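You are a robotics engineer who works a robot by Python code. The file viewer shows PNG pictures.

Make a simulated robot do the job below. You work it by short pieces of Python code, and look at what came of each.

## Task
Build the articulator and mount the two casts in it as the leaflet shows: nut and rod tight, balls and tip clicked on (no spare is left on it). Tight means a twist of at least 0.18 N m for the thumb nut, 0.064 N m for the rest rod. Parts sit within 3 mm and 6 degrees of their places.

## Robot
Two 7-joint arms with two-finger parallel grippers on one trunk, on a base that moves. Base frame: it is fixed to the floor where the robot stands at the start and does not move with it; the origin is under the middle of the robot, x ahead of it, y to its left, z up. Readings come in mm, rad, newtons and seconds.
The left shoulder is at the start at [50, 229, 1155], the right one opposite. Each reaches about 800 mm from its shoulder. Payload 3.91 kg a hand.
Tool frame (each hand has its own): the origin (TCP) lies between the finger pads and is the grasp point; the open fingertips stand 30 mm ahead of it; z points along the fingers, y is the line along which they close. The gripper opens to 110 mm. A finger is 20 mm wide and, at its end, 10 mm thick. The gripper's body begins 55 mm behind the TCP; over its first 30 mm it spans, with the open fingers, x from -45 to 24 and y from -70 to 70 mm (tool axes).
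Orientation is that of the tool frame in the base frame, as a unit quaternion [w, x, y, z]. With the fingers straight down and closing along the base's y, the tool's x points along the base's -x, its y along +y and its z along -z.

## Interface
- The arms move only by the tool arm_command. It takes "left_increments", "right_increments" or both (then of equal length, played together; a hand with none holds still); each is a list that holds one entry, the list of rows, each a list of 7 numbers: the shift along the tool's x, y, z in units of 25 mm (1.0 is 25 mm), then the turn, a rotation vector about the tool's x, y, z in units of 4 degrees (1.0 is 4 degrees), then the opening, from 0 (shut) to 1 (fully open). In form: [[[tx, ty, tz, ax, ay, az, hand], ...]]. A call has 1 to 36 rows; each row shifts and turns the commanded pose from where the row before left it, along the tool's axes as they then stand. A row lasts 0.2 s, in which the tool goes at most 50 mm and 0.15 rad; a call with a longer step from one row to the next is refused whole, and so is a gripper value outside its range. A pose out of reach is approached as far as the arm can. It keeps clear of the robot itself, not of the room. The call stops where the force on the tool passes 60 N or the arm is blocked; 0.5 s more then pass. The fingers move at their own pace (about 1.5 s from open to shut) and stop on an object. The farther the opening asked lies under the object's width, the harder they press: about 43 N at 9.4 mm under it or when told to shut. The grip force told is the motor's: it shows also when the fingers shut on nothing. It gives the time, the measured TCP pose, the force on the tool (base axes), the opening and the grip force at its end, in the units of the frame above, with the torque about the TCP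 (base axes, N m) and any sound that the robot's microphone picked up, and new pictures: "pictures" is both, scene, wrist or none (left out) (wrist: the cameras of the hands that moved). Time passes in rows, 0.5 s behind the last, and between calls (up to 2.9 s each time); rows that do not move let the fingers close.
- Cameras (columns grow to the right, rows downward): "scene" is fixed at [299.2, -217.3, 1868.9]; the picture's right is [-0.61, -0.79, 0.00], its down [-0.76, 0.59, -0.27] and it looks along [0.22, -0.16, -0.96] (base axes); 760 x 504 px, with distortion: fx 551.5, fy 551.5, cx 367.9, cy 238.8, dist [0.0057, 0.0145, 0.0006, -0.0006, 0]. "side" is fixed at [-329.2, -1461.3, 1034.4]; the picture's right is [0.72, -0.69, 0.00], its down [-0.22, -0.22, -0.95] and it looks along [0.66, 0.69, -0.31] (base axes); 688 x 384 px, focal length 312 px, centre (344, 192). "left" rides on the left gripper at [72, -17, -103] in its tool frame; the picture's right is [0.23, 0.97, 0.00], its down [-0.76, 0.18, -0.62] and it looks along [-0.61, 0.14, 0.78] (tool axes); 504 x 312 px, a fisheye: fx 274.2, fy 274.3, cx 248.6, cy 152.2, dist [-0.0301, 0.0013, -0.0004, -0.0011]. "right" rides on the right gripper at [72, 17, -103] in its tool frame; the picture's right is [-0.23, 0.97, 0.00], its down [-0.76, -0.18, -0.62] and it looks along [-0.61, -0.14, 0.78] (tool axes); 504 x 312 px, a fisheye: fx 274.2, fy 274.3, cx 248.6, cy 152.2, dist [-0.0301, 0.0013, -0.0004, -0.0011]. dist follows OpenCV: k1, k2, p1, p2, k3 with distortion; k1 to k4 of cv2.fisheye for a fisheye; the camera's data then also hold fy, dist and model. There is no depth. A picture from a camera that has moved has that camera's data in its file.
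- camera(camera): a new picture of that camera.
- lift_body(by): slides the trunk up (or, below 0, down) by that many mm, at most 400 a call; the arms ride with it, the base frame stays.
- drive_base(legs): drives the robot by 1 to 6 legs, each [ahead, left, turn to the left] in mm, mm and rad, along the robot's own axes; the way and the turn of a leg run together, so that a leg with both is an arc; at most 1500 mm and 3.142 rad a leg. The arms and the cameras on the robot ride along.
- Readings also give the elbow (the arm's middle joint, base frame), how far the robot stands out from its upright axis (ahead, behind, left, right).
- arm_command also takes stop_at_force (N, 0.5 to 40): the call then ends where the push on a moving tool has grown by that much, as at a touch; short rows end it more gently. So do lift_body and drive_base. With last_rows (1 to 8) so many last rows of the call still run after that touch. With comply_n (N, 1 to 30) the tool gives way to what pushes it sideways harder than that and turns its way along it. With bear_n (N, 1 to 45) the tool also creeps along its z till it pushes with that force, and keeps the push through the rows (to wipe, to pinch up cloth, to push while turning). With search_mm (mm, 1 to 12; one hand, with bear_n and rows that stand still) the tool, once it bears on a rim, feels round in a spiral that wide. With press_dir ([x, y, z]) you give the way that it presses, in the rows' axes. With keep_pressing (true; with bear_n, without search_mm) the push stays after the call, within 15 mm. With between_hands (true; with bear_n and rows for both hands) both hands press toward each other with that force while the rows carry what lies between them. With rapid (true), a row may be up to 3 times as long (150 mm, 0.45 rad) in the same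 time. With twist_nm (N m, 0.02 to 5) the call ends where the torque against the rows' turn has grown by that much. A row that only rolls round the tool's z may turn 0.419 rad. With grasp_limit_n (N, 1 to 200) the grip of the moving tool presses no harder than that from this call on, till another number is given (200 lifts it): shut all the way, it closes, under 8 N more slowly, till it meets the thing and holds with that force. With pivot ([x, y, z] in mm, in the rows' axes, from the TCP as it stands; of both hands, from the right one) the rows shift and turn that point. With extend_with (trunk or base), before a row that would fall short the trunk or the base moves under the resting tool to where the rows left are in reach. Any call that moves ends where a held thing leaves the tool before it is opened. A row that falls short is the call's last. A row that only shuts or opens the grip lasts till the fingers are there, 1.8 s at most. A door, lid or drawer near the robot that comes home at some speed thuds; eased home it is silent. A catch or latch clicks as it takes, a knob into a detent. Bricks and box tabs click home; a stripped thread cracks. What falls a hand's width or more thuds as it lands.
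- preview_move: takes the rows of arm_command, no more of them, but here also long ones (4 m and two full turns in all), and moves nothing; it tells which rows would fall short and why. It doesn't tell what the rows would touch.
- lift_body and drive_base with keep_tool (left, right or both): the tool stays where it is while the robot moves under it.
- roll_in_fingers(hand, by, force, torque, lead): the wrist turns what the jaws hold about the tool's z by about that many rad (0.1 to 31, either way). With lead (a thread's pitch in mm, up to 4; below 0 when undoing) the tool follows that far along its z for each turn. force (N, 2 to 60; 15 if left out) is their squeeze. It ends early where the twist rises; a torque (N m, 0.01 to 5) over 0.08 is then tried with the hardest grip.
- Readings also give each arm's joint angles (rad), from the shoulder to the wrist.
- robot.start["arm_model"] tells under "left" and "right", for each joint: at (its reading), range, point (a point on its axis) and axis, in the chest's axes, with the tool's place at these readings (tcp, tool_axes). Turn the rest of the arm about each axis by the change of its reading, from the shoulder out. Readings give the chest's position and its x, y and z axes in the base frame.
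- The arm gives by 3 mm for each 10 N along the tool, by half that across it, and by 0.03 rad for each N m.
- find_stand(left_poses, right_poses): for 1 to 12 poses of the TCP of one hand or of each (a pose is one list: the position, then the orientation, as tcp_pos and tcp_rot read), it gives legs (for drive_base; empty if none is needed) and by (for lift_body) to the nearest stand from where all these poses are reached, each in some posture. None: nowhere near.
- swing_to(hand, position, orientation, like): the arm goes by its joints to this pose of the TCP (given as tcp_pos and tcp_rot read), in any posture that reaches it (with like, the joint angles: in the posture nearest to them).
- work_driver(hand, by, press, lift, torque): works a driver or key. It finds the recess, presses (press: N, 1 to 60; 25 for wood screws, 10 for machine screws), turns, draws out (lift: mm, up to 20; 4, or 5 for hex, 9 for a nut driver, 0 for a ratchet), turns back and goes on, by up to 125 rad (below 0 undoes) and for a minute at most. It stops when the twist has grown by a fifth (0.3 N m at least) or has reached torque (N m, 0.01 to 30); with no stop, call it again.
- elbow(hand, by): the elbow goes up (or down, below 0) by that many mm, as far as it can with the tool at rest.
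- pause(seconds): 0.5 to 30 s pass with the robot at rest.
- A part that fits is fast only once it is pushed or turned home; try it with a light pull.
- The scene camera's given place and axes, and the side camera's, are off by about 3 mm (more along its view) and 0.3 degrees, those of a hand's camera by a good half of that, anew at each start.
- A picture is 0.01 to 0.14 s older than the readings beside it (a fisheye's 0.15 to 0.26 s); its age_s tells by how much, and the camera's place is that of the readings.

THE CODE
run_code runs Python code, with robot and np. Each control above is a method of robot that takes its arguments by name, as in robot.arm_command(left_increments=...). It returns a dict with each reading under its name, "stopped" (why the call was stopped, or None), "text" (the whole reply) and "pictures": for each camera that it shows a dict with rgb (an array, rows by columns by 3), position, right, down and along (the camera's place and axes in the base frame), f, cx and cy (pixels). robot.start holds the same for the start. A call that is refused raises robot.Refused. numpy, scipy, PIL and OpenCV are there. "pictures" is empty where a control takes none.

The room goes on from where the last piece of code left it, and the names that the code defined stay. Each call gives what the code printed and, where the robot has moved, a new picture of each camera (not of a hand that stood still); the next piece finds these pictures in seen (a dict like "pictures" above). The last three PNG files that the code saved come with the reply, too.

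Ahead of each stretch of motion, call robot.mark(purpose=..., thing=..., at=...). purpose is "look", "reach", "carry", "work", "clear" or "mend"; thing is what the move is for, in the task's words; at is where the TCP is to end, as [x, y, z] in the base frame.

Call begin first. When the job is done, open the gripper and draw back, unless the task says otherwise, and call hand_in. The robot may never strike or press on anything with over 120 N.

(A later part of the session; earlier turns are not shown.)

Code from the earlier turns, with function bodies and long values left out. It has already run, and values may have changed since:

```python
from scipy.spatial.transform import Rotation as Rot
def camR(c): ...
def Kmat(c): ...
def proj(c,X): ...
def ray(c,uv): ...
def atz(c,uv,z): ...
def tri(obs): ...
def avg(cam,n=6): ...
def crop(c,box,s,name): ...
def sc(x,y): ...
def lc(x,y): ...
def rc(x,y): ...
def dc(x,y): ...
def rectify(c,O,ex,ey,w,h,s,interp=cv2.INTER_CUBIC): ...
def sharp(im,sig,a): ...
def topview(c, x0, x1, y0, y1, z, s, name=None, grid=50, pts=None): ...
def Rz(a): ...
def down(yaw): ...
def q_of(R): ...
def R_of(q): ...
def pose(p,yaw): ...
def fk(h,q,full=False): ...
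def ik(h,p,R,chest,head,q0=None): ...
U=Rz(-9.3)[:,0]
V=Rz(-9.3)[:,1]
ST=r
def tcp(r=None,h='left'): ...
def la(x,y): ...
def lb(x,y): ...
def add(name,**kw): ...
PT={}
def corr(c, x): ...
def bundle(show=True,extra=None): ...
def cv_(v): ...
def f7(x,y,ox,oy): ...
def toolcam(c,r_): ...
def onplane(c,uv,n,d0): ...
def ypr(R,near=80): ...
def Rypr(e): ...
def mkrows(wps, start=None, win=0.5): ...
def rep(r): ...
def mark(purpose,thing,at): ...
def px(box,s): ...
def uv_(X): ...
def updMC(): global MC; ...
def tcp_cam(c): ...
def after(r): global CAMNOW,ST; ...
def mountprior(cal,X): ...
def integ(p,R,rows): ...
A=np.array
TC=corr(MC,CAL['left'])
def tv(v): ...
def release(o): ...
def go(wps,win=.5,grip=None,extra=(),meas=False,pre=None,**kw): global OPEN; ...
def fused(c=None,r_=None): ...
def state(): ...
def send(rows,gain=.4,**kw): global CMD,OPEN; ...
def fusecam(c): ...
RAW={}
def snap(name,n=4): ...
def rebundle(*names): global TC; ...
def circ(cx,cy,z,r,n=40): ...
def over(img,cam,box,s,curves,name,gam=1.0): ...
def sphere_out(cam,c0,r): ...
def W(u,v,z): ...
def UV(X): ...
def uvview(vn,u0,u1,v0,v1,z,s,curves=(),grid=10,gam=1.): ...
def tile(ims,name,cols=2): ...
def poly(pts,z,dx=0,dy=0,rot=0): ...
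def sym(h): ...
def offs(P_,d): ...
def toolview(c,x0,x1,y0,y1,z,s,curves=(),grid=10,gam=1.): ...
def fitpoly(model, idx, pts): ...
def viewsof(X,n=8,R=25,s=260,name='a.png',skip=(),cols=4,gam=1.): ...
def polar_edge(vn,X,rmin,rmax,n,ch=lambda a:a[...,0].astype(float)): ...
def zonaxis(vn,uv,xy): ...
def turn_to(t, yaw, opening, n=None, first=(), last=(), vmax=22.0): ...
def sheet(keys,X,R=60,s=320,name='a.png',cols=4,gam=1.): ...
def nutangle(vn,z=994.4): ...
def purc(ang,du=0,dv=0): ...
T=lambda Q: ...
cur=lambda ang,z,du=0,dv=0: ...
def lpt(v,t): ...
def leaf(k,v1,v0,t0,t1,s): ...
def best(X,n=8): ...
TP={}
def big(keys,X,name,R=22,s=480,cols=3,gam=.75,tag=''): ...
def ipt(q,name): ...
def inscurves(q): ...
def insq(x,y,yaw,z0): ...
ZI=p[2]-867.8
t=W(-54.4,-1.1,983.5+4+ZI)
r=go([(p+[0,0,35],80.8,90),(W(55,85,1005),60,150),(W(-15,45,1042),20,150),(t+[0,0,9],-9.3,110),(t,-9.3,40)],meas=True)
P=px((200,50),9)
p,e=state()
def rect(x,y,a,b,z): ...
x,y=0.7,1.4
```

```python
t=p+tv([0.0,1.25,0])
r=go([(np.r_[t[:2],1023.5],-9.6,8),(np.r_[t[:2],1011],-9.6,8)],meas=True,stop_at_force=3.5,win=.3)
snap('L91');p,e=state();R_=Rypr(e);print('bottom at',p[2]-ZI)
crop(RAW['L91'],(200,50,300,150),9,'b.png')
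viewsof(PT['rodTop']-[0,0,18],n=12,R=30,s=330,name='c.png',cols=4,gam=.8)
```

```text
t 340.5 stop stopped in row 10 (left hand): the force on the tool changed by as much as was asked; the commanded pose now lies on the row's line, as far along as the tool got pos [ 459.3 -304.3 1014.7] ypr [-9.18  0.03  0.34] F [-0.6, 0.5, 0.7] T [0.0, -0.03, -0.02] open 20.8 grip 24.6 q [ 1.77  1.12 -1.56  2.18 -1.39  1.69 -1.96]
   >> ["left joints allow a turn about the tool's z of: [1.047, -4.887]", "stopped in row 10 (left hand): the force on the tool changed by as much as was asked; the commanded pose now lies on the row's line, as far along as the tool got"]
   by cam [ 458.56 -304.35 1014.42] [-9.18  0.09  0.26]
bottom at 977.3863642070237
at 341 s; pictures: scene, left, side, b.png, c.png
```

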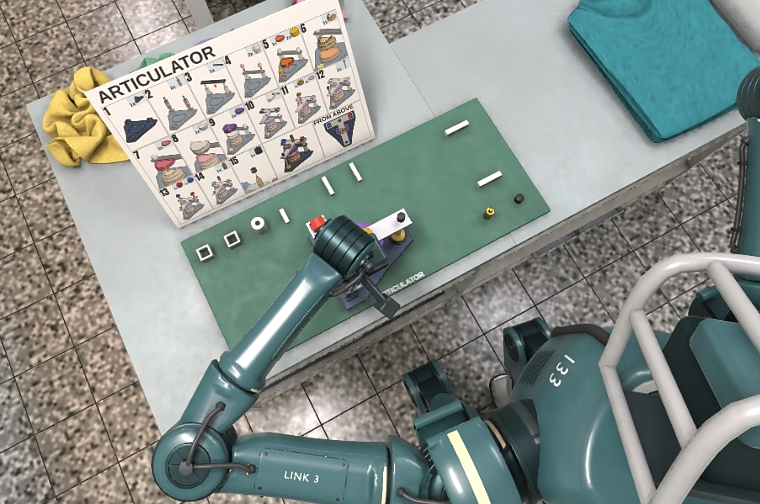

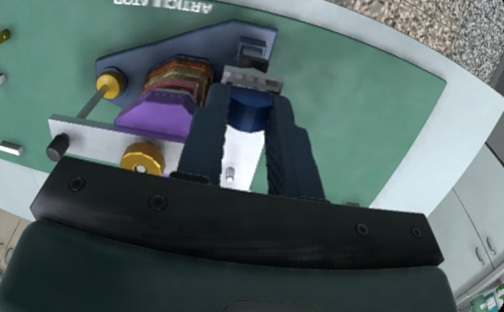

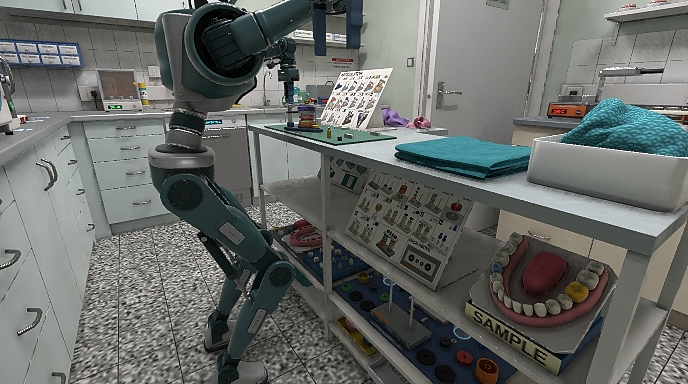

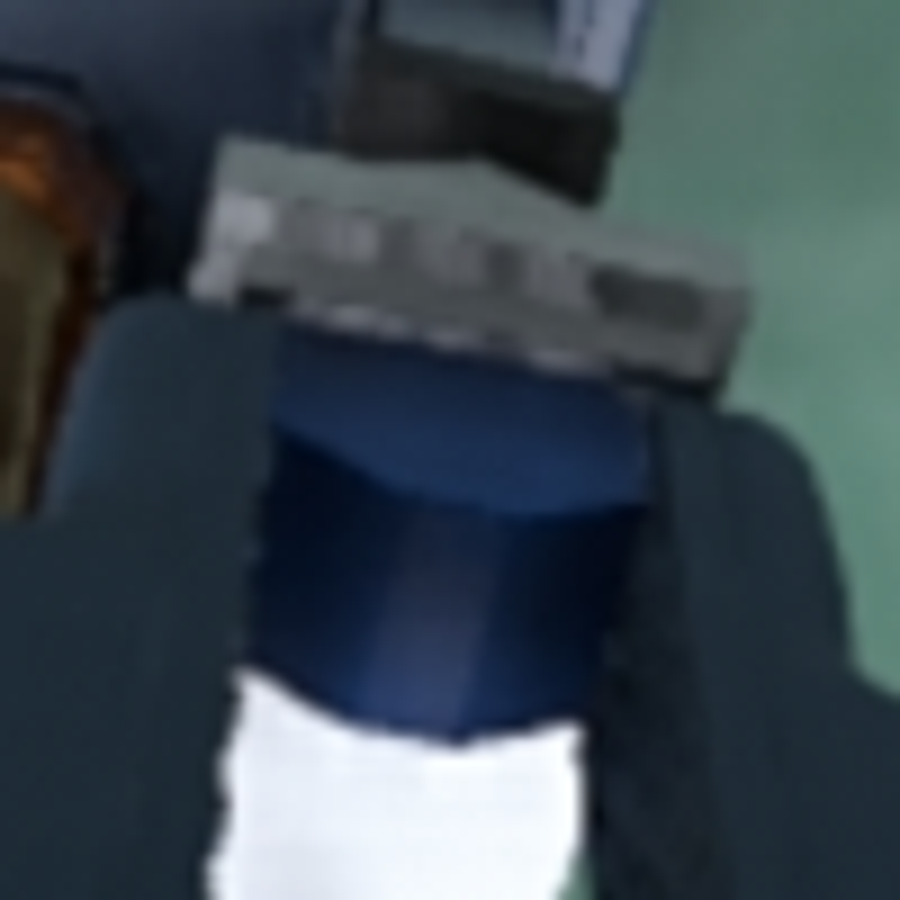

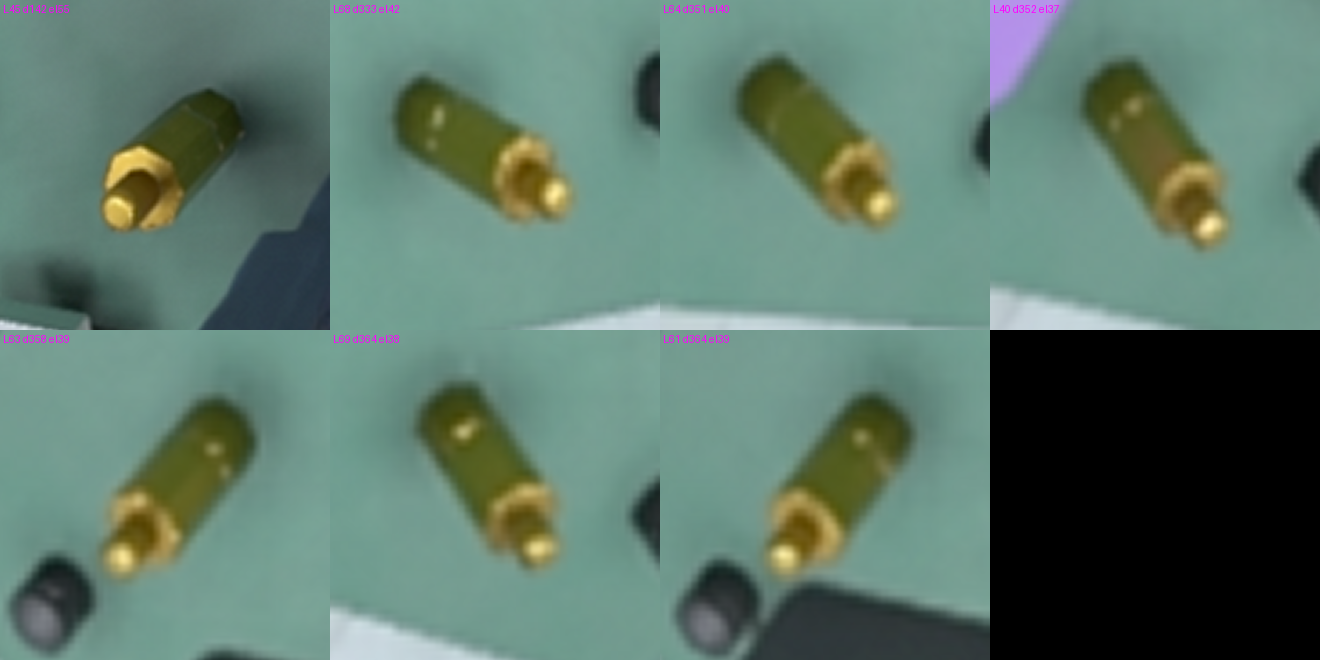

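```python
u,v,z=UV(PT['rodTop'])[0];print(u,v,z,UV(PT['tipTop']))
tile([uvview('L45',u-15,u+15,v-15,v+15,900,16,grid=5),uvview('L45',u-15,u+15,v-15,v+15,868,16,grid=5)],'a.png')
big(['L85','L86','L90','L91','L61','L69'],W(0.8,-1,982),'b.png',R=12,gam=1.6,tag='s')
```

```text
-44.56351023654582 -299.6394682685068 907.7913324900322 [[ -44.64451435 -369.98870387  881.29798   ]]
at 341 s; pictures: a.png, b.png
```

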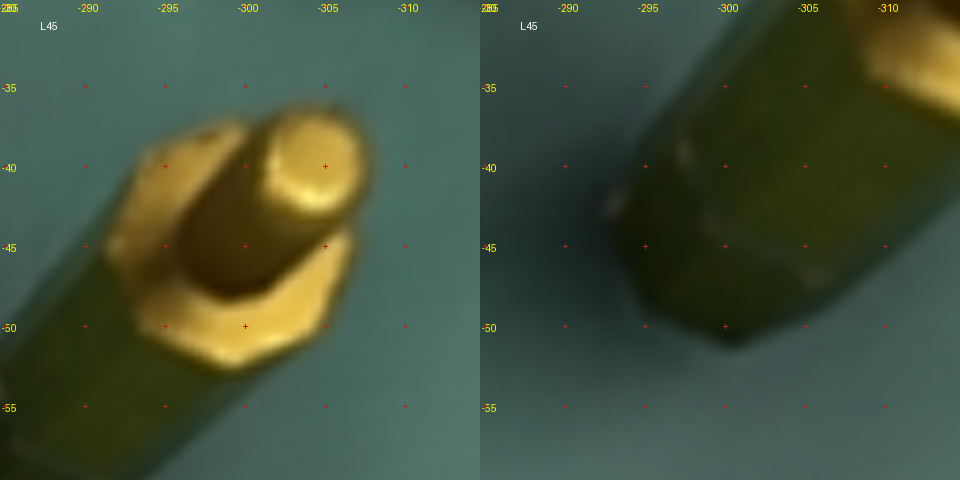

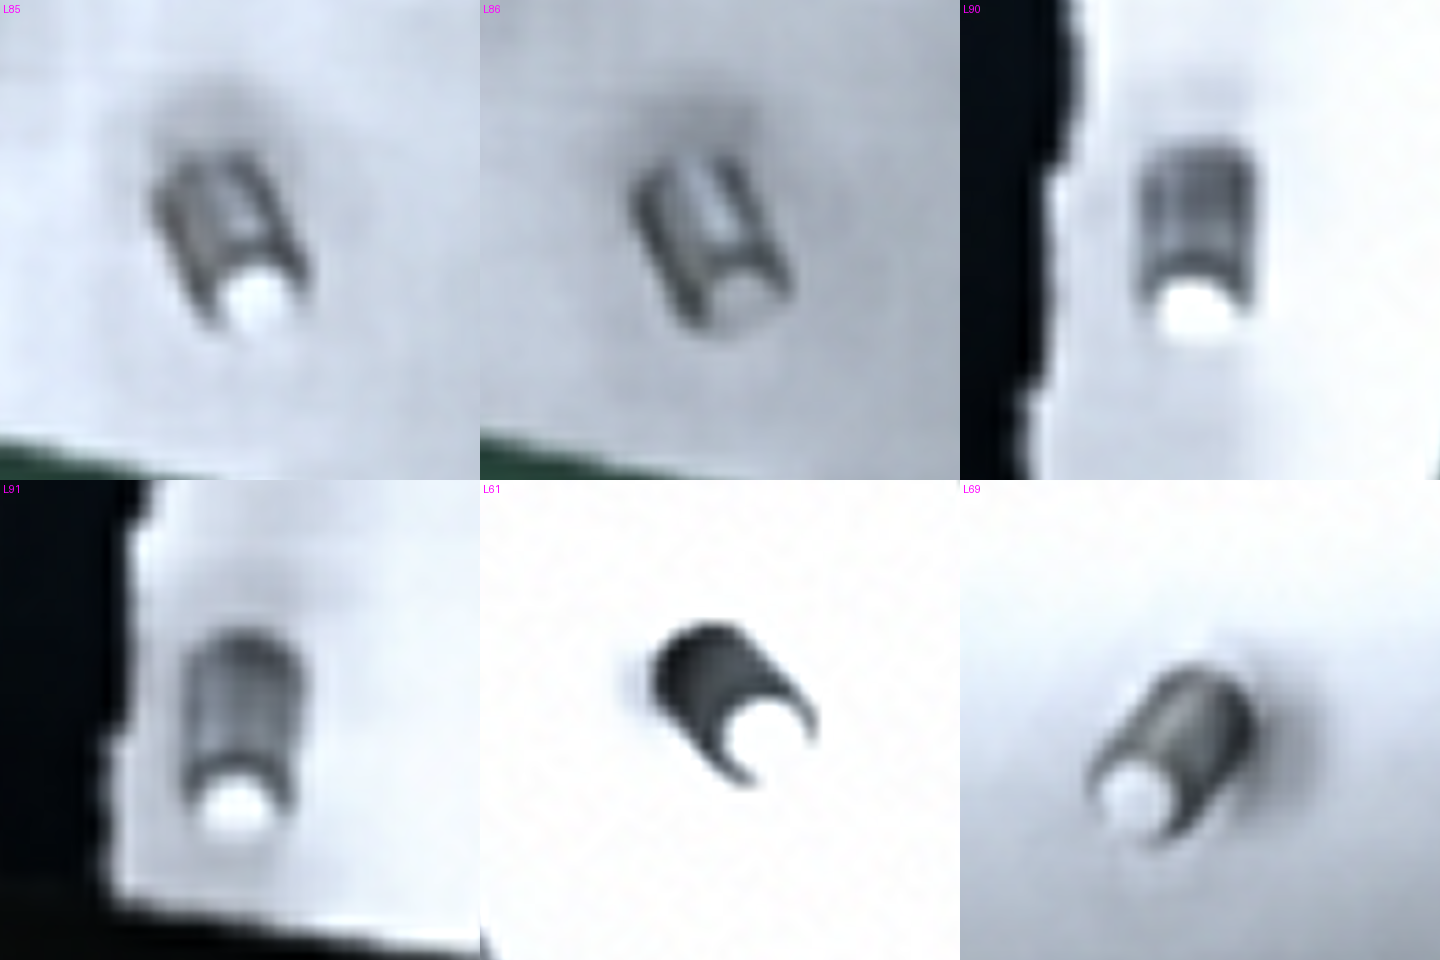

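```python
add('sTop',L85=TP['s','L85'](258,300),L86=TP['s','L86'](742,298),L90=TP['s','L90'](1197,312),L91=TP['s','L91'](236,810))
add('sBase',L85=TP['s','L85'](205,200),L86=TP['s','L86'](686,200),L90=TP['s','L90'](1199,185),L91=TP['s','L91'](245,675))
rebundle('sTop','sBase');print(UV(PT['sTop']),UV(PT['sBase']))
p,e=state()
t=W(-44.6,-299.5,914.5)
mark('reach','rest rod',t)
r=go([(p+[0,0,22],-9.2,70,32),(W(-62,-50,1042),5,170,28),(W(-60,-200,1030),40,230),(t+[0,0,52]+10*V,58.2,210),(t+[0,0,28],58.2,110),(t,58.2,55)],pre=32,meas=True)
snap('L92');p,e=state();R_=Rypr(e)
def octo(x,y,z,r=7.58,rot=22.5): a=np.radians(np.arange(8)*45+rot);return poly(np.c_[r*np.cos(a),r*np.sin(a)],z,x,y)
over(RAW['L92'],TC,(200,50,300,150),9,[octo(0,0,p[2]-900),octo(0,0,p[2]-868),circ(0,0,p[2]-907.8,3),circ(0,0,p[2]-900,3.5)],'a.png',gam=.7)
s=avg('scene');crop(s,(290,180,440,320),6,'b.png')
```

```text
cam [  71.58  -15.88 -102.96] [[0.2268, 0.974, 0.0012], [-0.7583, 0.1774, -0.6273], [-0.6112, 0.1413, 0.7788]]
sTop [ 513.3 -312.8  987.5] L85:0.1 L86:0.3 L90:0.2 L91:0.2
sBase [ 513.5 -312.7  977.8] L85:0.1 L86:0.3 L90:0.3 L91:0.1
[[ 1.16558892e+00 -8.98370410e-01  9.87467973e+02]] [[ 1.34515848e+00 -8.23585369e-01  9.77754489e+02]]
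t 344.7 stop None pos [ 418.4 -599.   915.8] ypr [57.74  0.32 -0.35] F [-0.9, 0.5, -0.3] T [0.0, 0.03, 0.0] open 27.9 grip 0.1 q [ 1.65  0.12 -1.76  1.65 -1.51  1.38 -0.35]
   >> ["left joints allow a turn about the tool's z of: [2.618, -3.316]"]
   by cam [ 417.47 -599.55  916.14] [57.79  0.33 -0.36]
   meas-cmd [-2.41  0.51  1.64] [-0.41  0.33 -0.36]
at 345 s; pictures: scene, left, side, a.png, b.png
```

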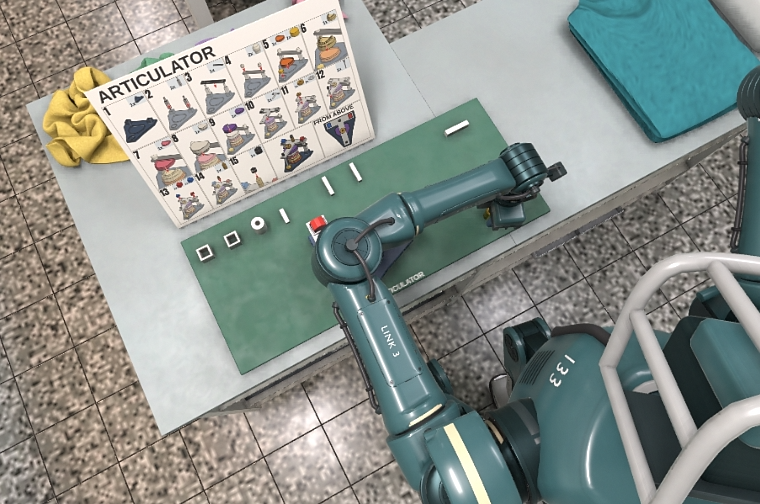

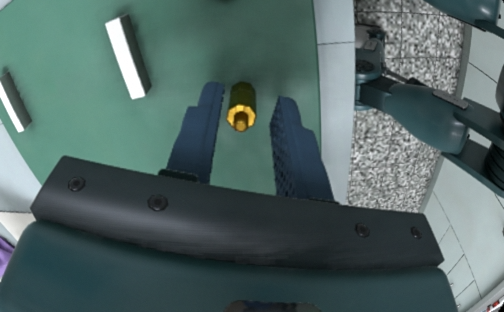

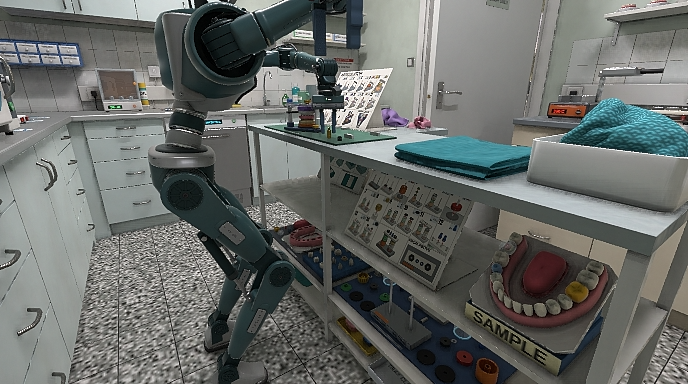

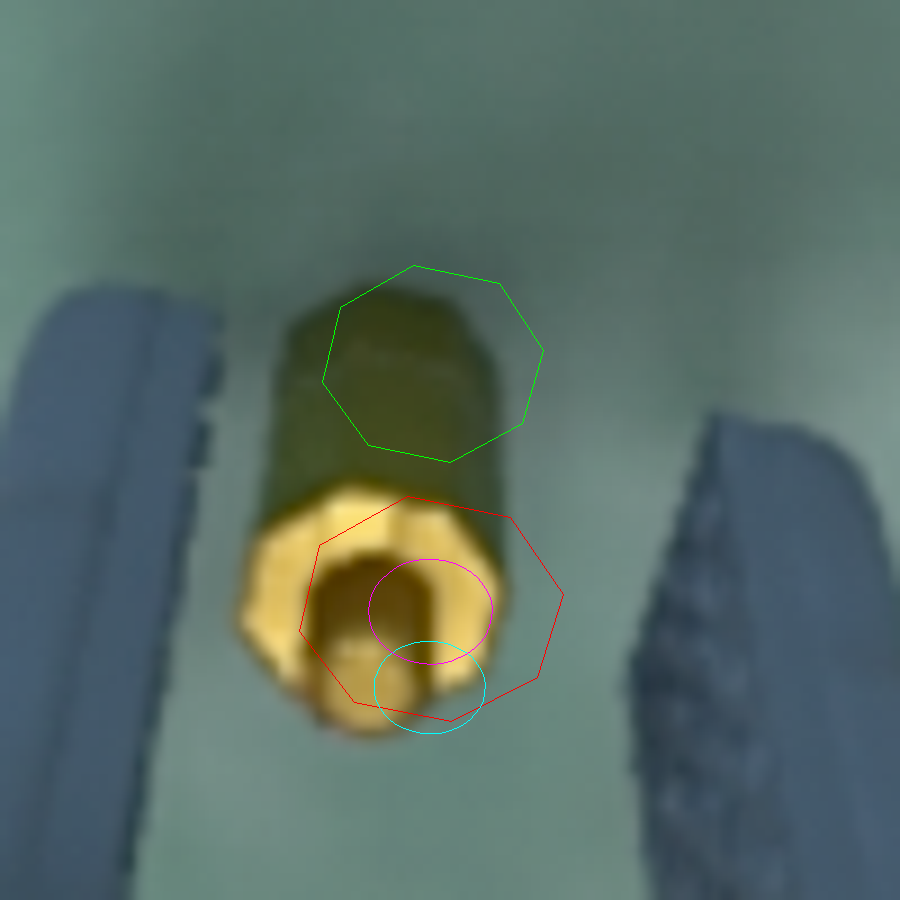

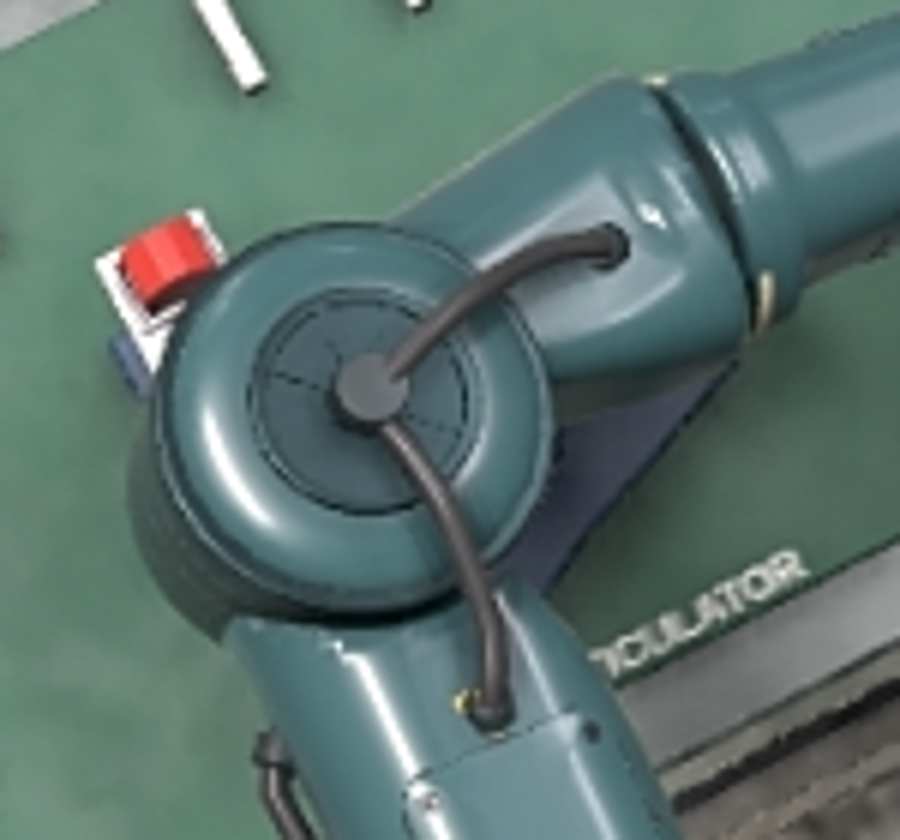

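```python
print(ST['left_elbow'])
p,e=state()
t=p+tv([-0.6,-3.2,1.0])
OPEN=22/110
r=go([(t,58.2,10)],meas=True,win=.2)
snap('L93');p,e=state();R_=Rypr(e)
over(RAW['L93'],TC,(200,50,300,150),9,[octo(0,0,p[2]-900),octo(0,0,p[2]-868),circ(0,0,p[2]-907.8,3),circ(0,0,p[2]-900,3.5)],'a.png',gam=.7)
```

```text
[461.1, -306.3, 1157.2]
t 345.5 stop None pos [ 421.  -600.   914.5] ypr [58.31 -0.21  0.14] F [0.2, 0.0, 0.1] T [0.02, -0.02, 0.01] open 22.1 grip 0.0 q [ 1.65  0.11 -1.76  1.62 -1.5   1.4  -0.36]
   >> ["left joints allow a turn about the tool's z of: [2.618, -3.316]"]
   by cam [ 420.51 -600.1   914.86] [58.32 -0.17  0.1 ]
   meas-cmd [-1.45  0.92  0.71] [-0.13  0.03 -0.11]
at 346 s; pictures: scene, left, side, a.png
```

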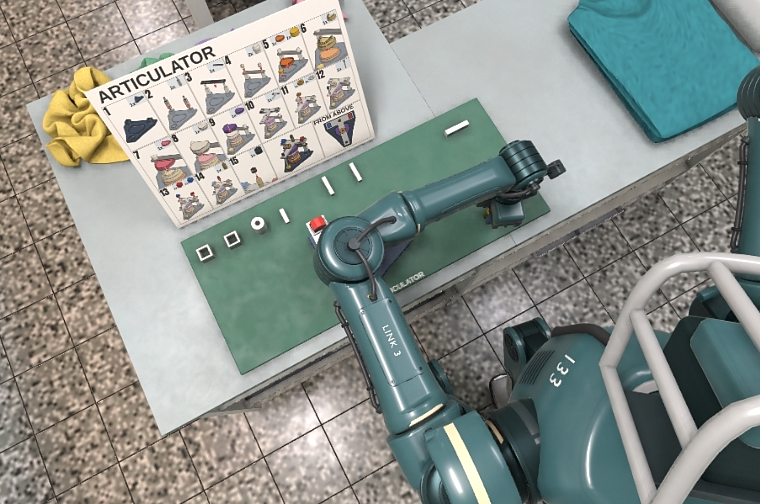

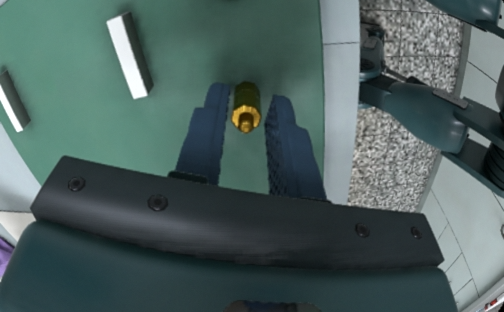

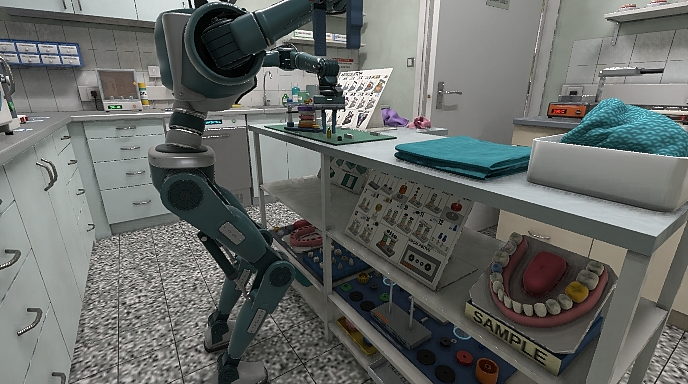

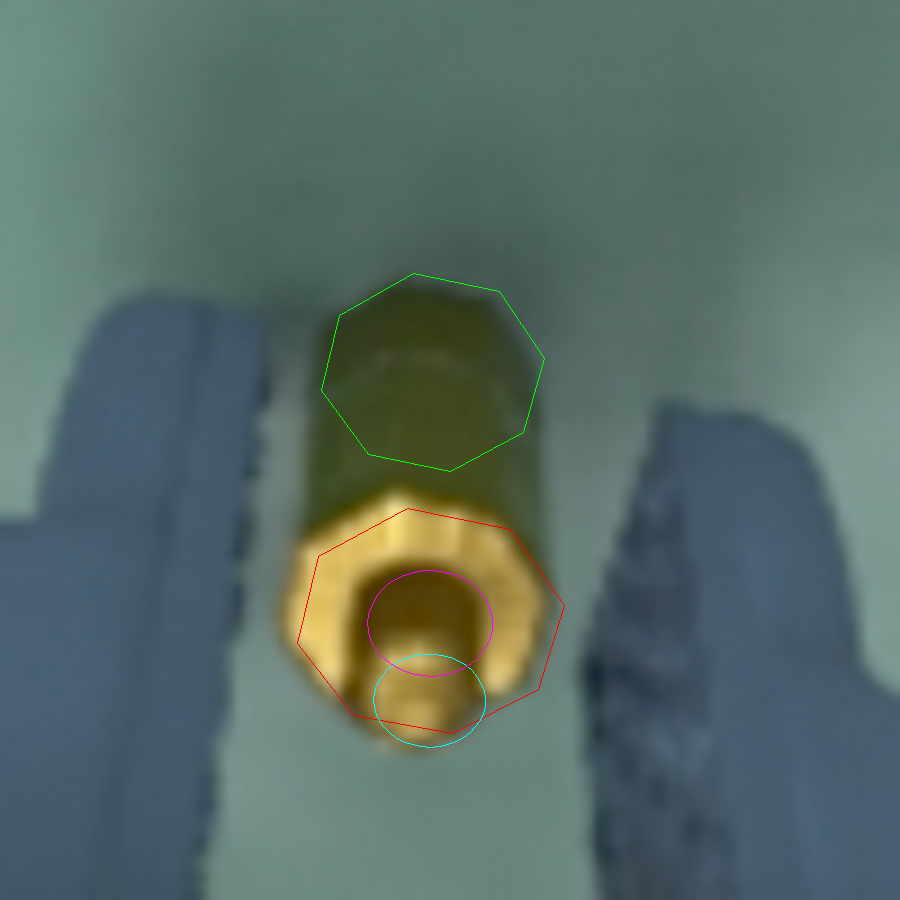

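```python
r=send([release(0)],grasp_limit_n=25)
snap('L94');assert 11<r['left_opening']<16
p,e=state();ZR=p[2]-867.8
over(RAW['L94'],TC,(200,50,300,150),9,[octo(0,0,p[2]-900),octo(0,0,ZR),circ(0,0,p[2]-907.8,3),circ(0,0,p[2]-900,3.5)],'a.png',gam=.7)
t=PT['sTop'].copy();t[2]=987.5+5+ZR
mark('carry','rest rod',[t[0],t[1],977.7+ZR])
r=go([(p+[0,0,30],58.2,90),(W(-42,-240,1030),58.2,200),(W(-28,-160,1064),58.2,200),(W(-4,-25,1062),58.2,190),(t+[0,0,10],58.2,110),(t,58.2,40)],meas=True)
snap('L95');p,e=state();R_=Rypr(e)
st=T(PT['sTop']);sb=T(PT['sBase']);print(st,sb)
over(RAW['L95'],TC,(220,55,280,135),11,[octo(0,0,ZR-32.2),octo(0,0,ZR),circ(*st,2.5),circ(*sb,2.5)],'b.png')
crop(RAW['L95'],(220,55,280,135),11,'c.png')
```

```text
t 346.4 stop None pos [ 420.9 -600.1  914.6] ypr [58.31 -0.21  0.14] F [-0.7, 0.1, -0.2] T [0.02, 0.0, 0.04] open 14.5 grip 24.6 q [ 1.65  0.11 -1.76  1.62 -1.5   1.4  -0.36]
   >> ['left_mean force: [0.0, 0.12, 0.36]', "left joints allow a turn about the tool's z of: [2.618, -3.316]"]
   by cam [ 420.4  -600.19  914.96] [58.32 -0.17  0.12]
   meas-cmd [-0.98  0.47  0.53] [-0.08  0.01 -0.05]
t 349.9 stop None pos [ 515.2 -314.4 1040.3] ypr [58.31 -0.2  -0.11] F [0.9, -0.4, -0.1] T [0.0, 0.0, -0.01] open 14.6 grip 24.7 q [ 1.86  1.01 -1.62  1.94 -1.36  1.7  -0.92]
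   >> ["left joints allow a turn about the tool's z of: [2.094, -4.014]"]
   by cam [ 514.42 -314.45 1039.79] [58.36 -0.21 -0.09]
   meas-cmd [ 0.72 -1.42  0.35] [ 0.12 -0.2  -0.12]
[-0.64917146  1.91093113 52.31934925] [-0.75088991  1.78840629 62.03347576]
at 350 s; pictures: scene, left, side, a.png, b.png, c.png
```

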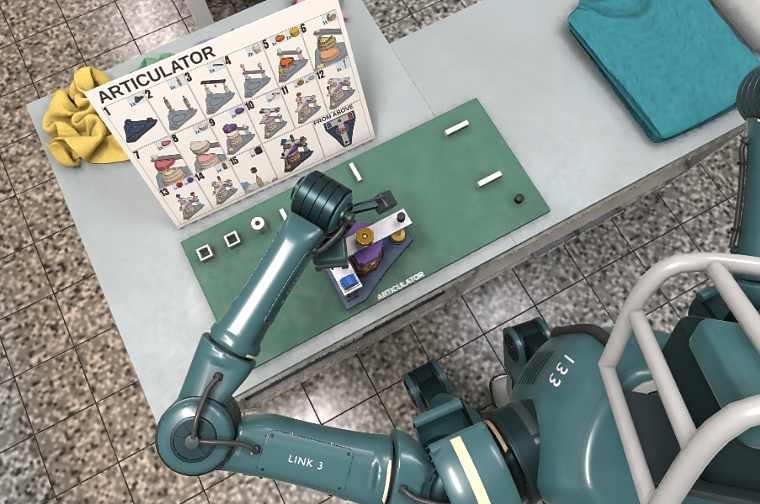

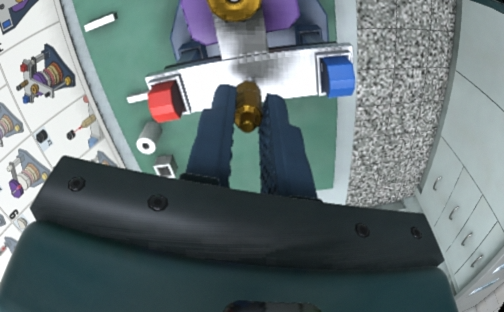

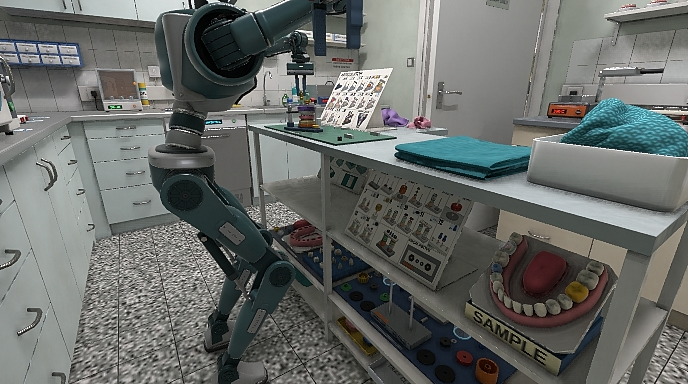

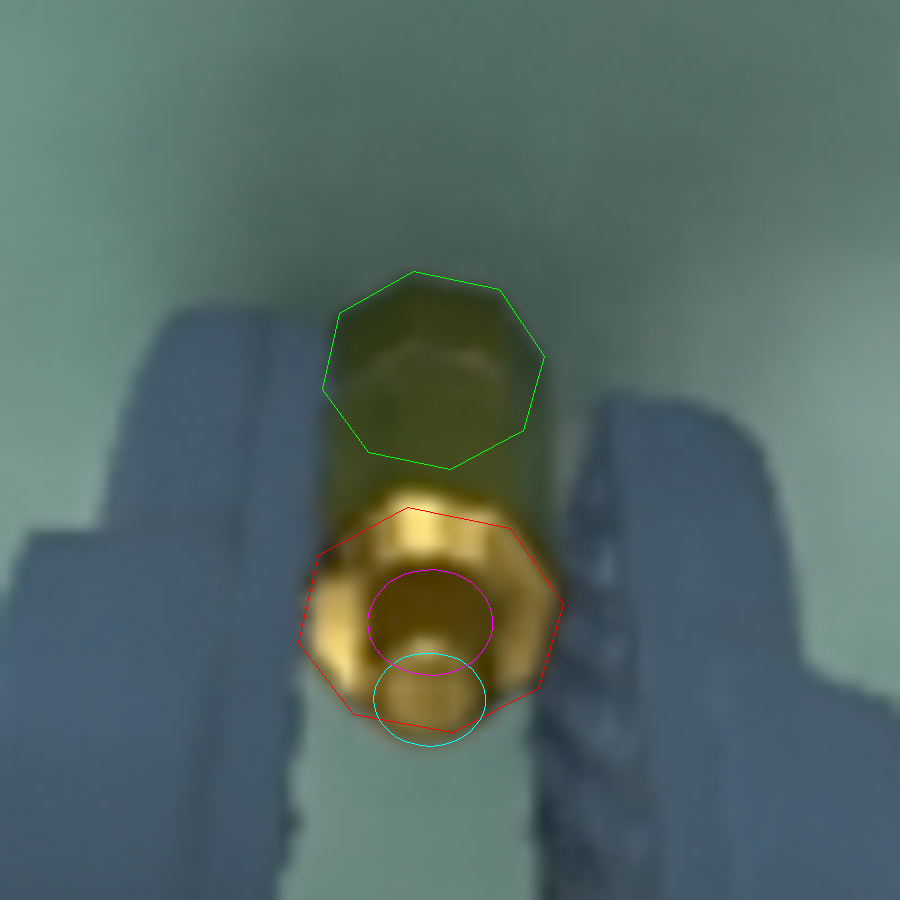

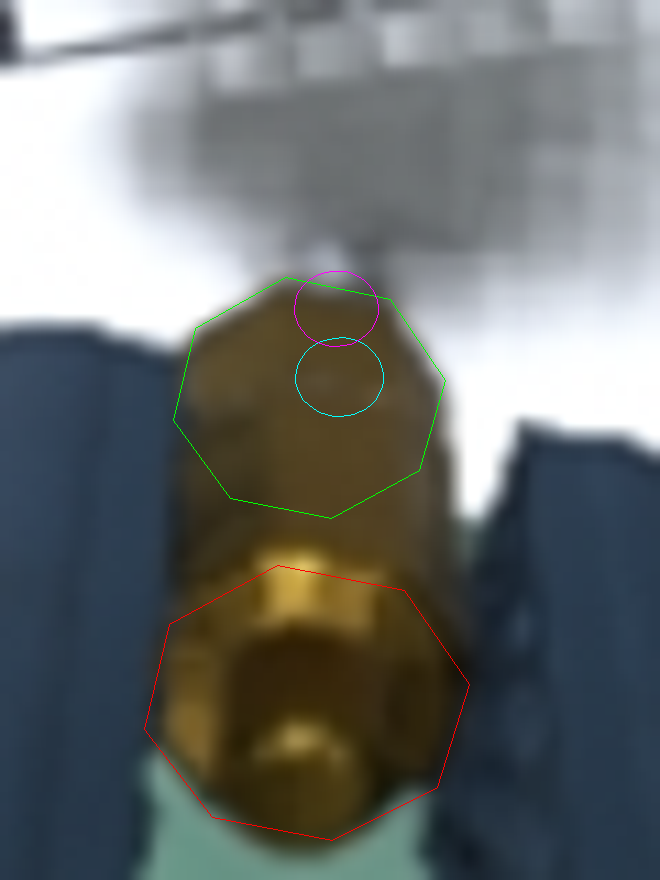

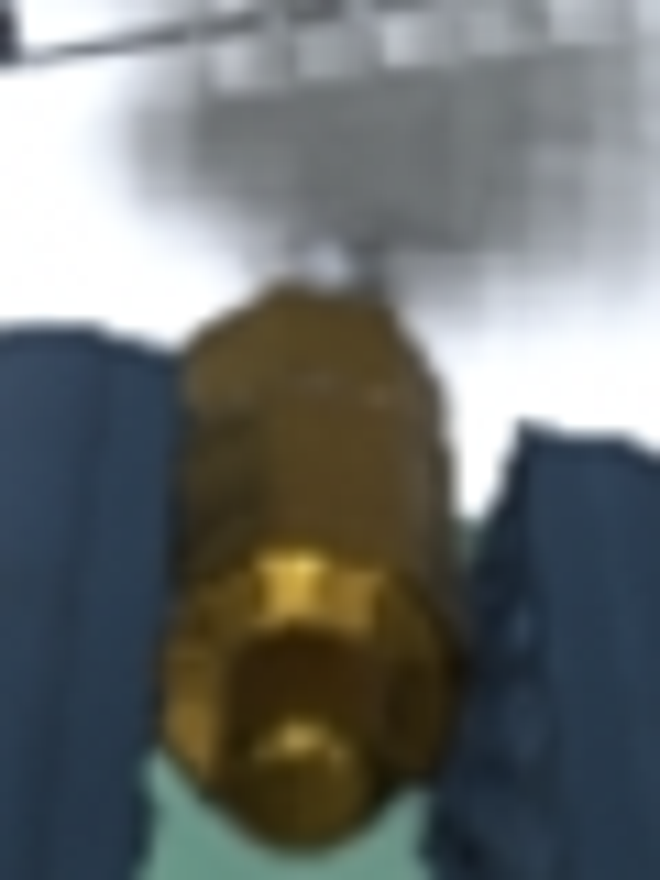

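```python
uvview('L95',-76,76,-26,24,977.7,10,grid=10).rotate(90,expand=True).save('a.png')
uvview('L85',-76,76,-26,24,977.7,10,grid=10).rotate(90,expand=True).save('b.png')
uvview('L90',-76,76,-26,24,977.7,10,grid=10).rotate(90,expand=True).save('c.png')
print(UV(p),UV(p+R_@A([0,0,ZR])))
```

```text
[[   2.53789191   -2.37187873 1039.78750083]] [[  2.67180777  -2.23951687 992.62396246]]
at 350 s; pictures: a.png, b.png, c.png
```

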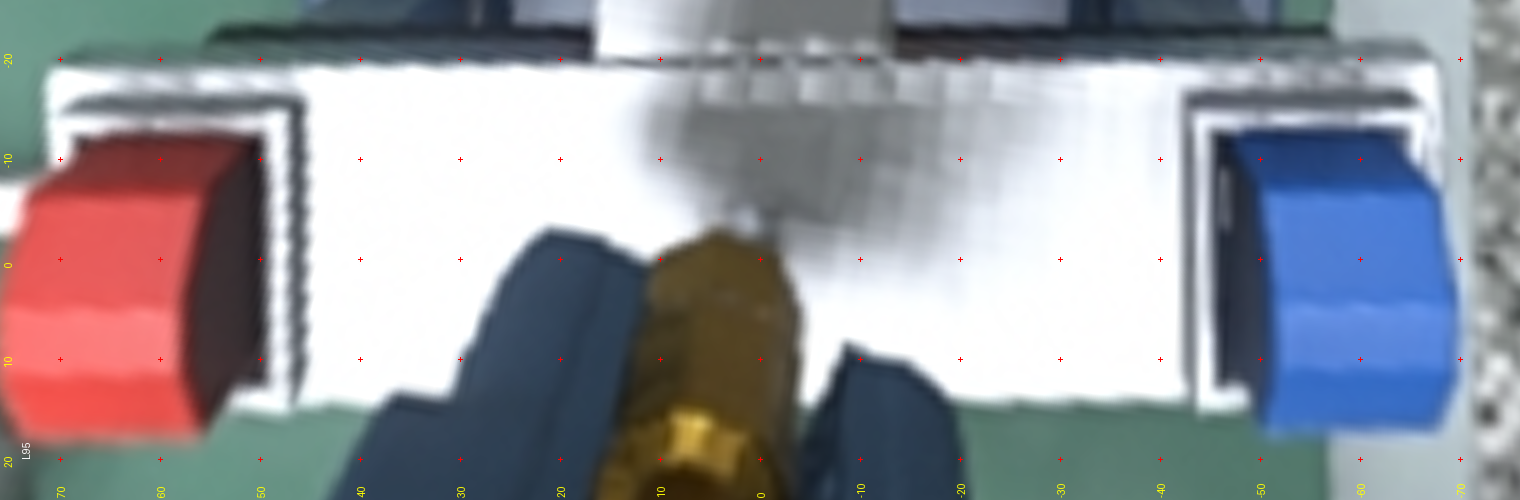

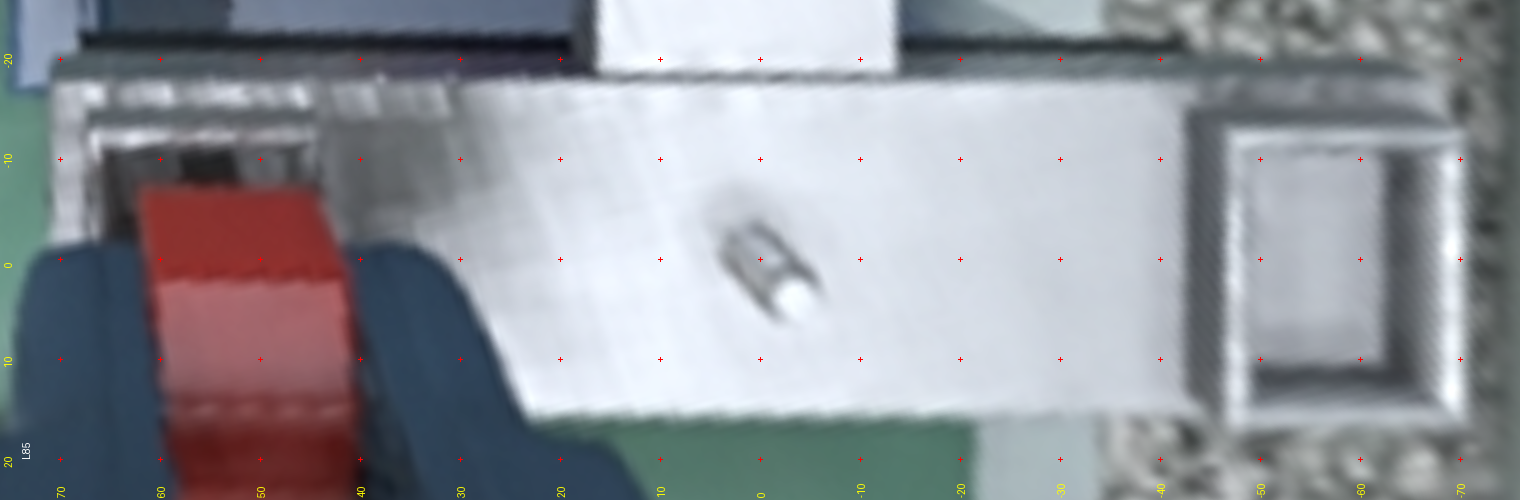

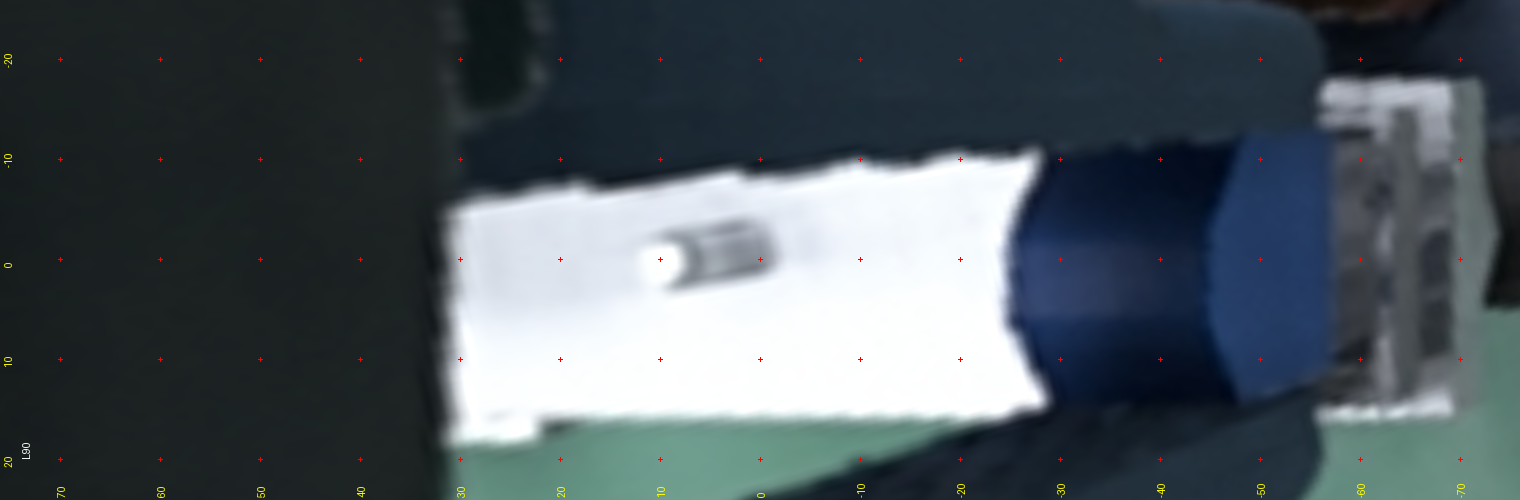

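```python
t=p-1.05*U-0.3*V
r=go([(np.r_[t[:2],1037.5],58.3,7),(np.r_[t[:2],1024],58.3,8)],meas=True,stop_at_force=3.5,win=.3)
snap('L96');p,e=state();R_=Rypr(e);print('bottom at',p[2]-ZR,UV(p+R_@A([0,0,ZR])))
uvview('L96',-76,76,-26,24,977.7,10,grid=10).rotate(90,expand=True).save('a.png')
over(RAW['L96'],TC,(220,55,280,135),11,[octo(0,0,ZR-32.2),octo(0,0,ZR)],'b.png')
```

```text
t 352.6 stop stopped in row 11 (left hand): the force on the tool changed by as much as was asked; the commanded pose now lies on the row's line, as far along as the tool got pos [ 513.2 -313.8 1029.6] ypr [58.41  0.31 -0.09] F [-0.7, -0.1, 0.5] T [0.02, 0.0, -0.01] open 14.6 grip 25.3 q [ 1.84  1.02 -1.63  1.95 -1.37  1.68 -0.92]
   >> ["left joints allow a turn about the tool's z of: [2.094, -3.84]", "stopped in row 11 (left hand): the force on the tool changed by as much as was asked; the commanded pose now lies on the row's line, as far along as the tool got"]
   by cam [ 512.87 -313.76 1029.29] [ 5.837e+01  3.400e-01 -2.000e-02]
bottom at 982.1246148801669 [[ 8.05901199e-01 -2.20892973e+00  9.82125444e+02]]
at 353 s; pictures: scene, left, side, a.png, b.png
```

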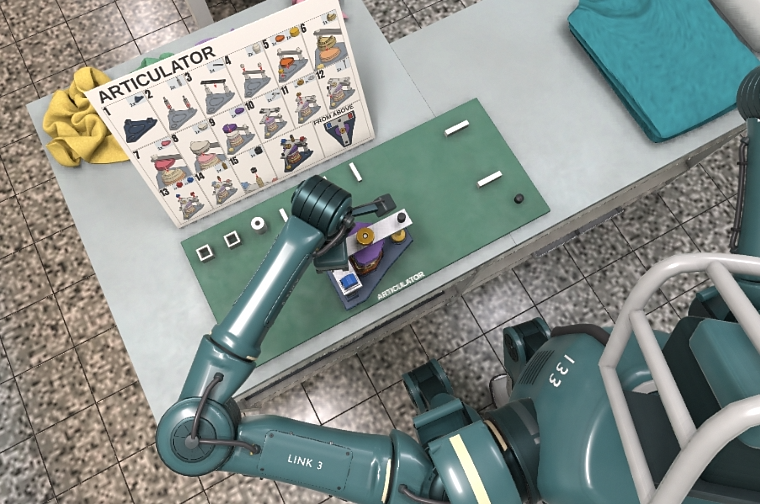

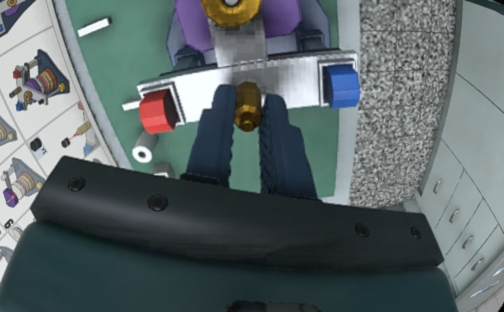

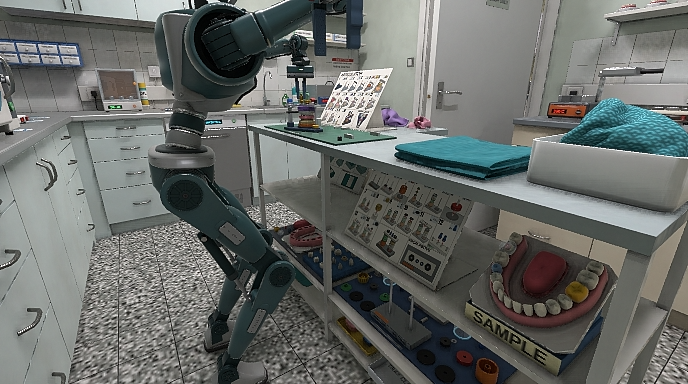

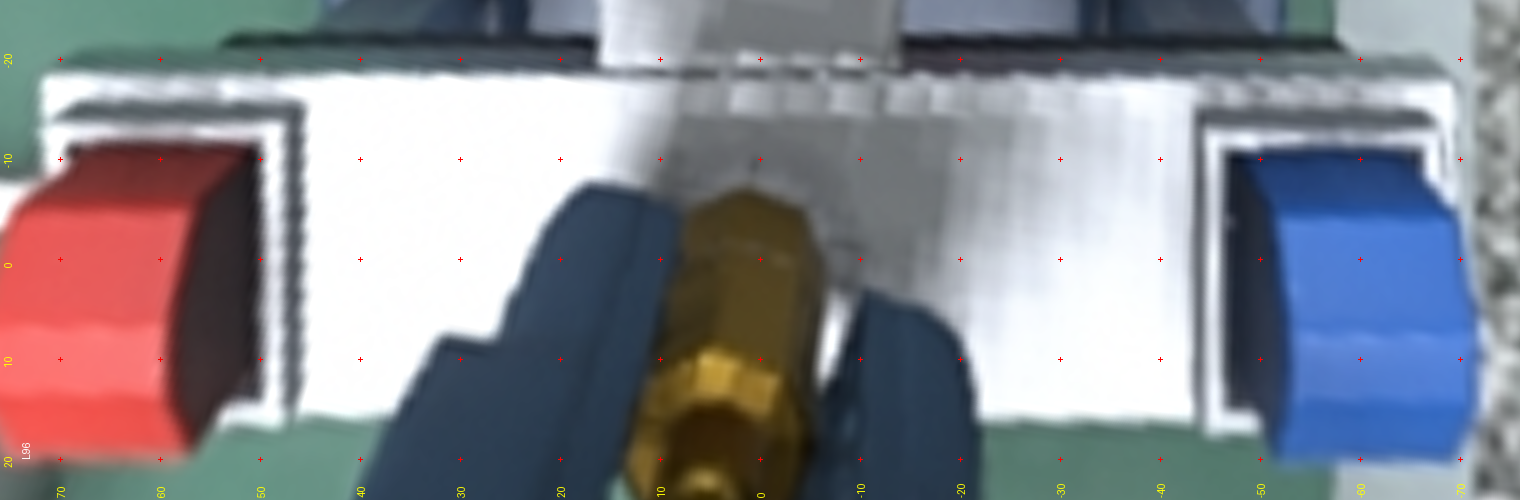

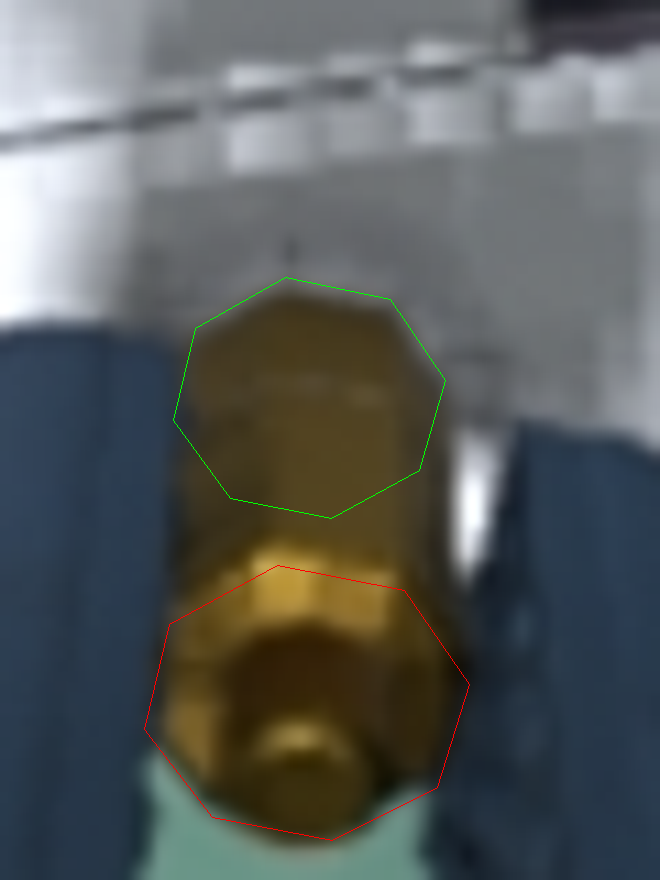

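```python
p,e=state()
mark('work','rest rod',[p[0],p[1],977.7+ZR])
d=R_.T@(0.3*U+0.8*V);rv=np.degrees(Rot.from_matrix(R_.T@Rypr([e[0],0,0])).as_rotvec())/4
rows=[[float(d[0])/25,float(d[1])/25,0,float(rv[0]),float(rv[1]),0,0]]+[[0,0,0,0,0,0,0]]*2+[[0,0,0,0,0,a,0] for a in [1.5,3,4,4,4,4,4,2.5,1.2]]+[[0,0,0,0,0,0,0]]*3
print(robot.preview_move(left_increments=[rows])['text'])
r=send(rows,bear_n=5,twist_nm=0.1)
print(r['text'][:330])
snap('L97');p,e=state();R_=Rypr(e);print('bottom at',p[2]-ZR,UV(p+R_@A([0,0,ZR])))
uvview('L97',-76,76,-26,24,977.7,10,grid=10).rotate(90,expand=True).save('a.png')
over(RAW['L97'],TC,(220,55,280,135),11,[octo(0,0,ZR-32.2),octo(0,0,ZR)],'b.png')
```

```text
every row is in reach
t 356.1 stop None pos [ 513.3 -313.  1028. ] ypr [-5.451e+01  5.000e-02 -1.500e-01] F [-0.2, 0.5, 5.3] T [-0.01, 0.06, 0.01] open 14.6 grip 24.7 q [ 1.71  1.02 -1.47  1.95 -1.42  1.74 -2.88]
   >> ['left_mean force: [-0.08, 0.45, 4.99]', "left joints allow a turn about the tool's z of: [0.0, -5.934]"]
   by cam [ 513.91 -313.89 1028.03] [-5.448e+01  4.000e-02 -1.200e-01]
time: 356.1
left_tcp_pos: [513.3, -313.0, 1028.0]
left_tcp_rot: [-0.001, 0.458, 0.889, -0.001]
left_ft_force: [-0.2, 0.5, 5.3]
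left_mean force: [-0.08, 0.45, 4.99]
left_torque: [-0.01, 0.06, 0.01]
left_opening: 14.6
left_grasp_force: 24.7
left_joint angles: [1.71, 1.023, -1.471, 1.953, -1.419, 1.745, -2.875]
left_elbow: [392.1, 
bottom at 980.8632929929039 [[  1.84806554  -1.94392455 980.86340097]]
at 356 s; pictures: scene, left, side, a.png, b.png
```

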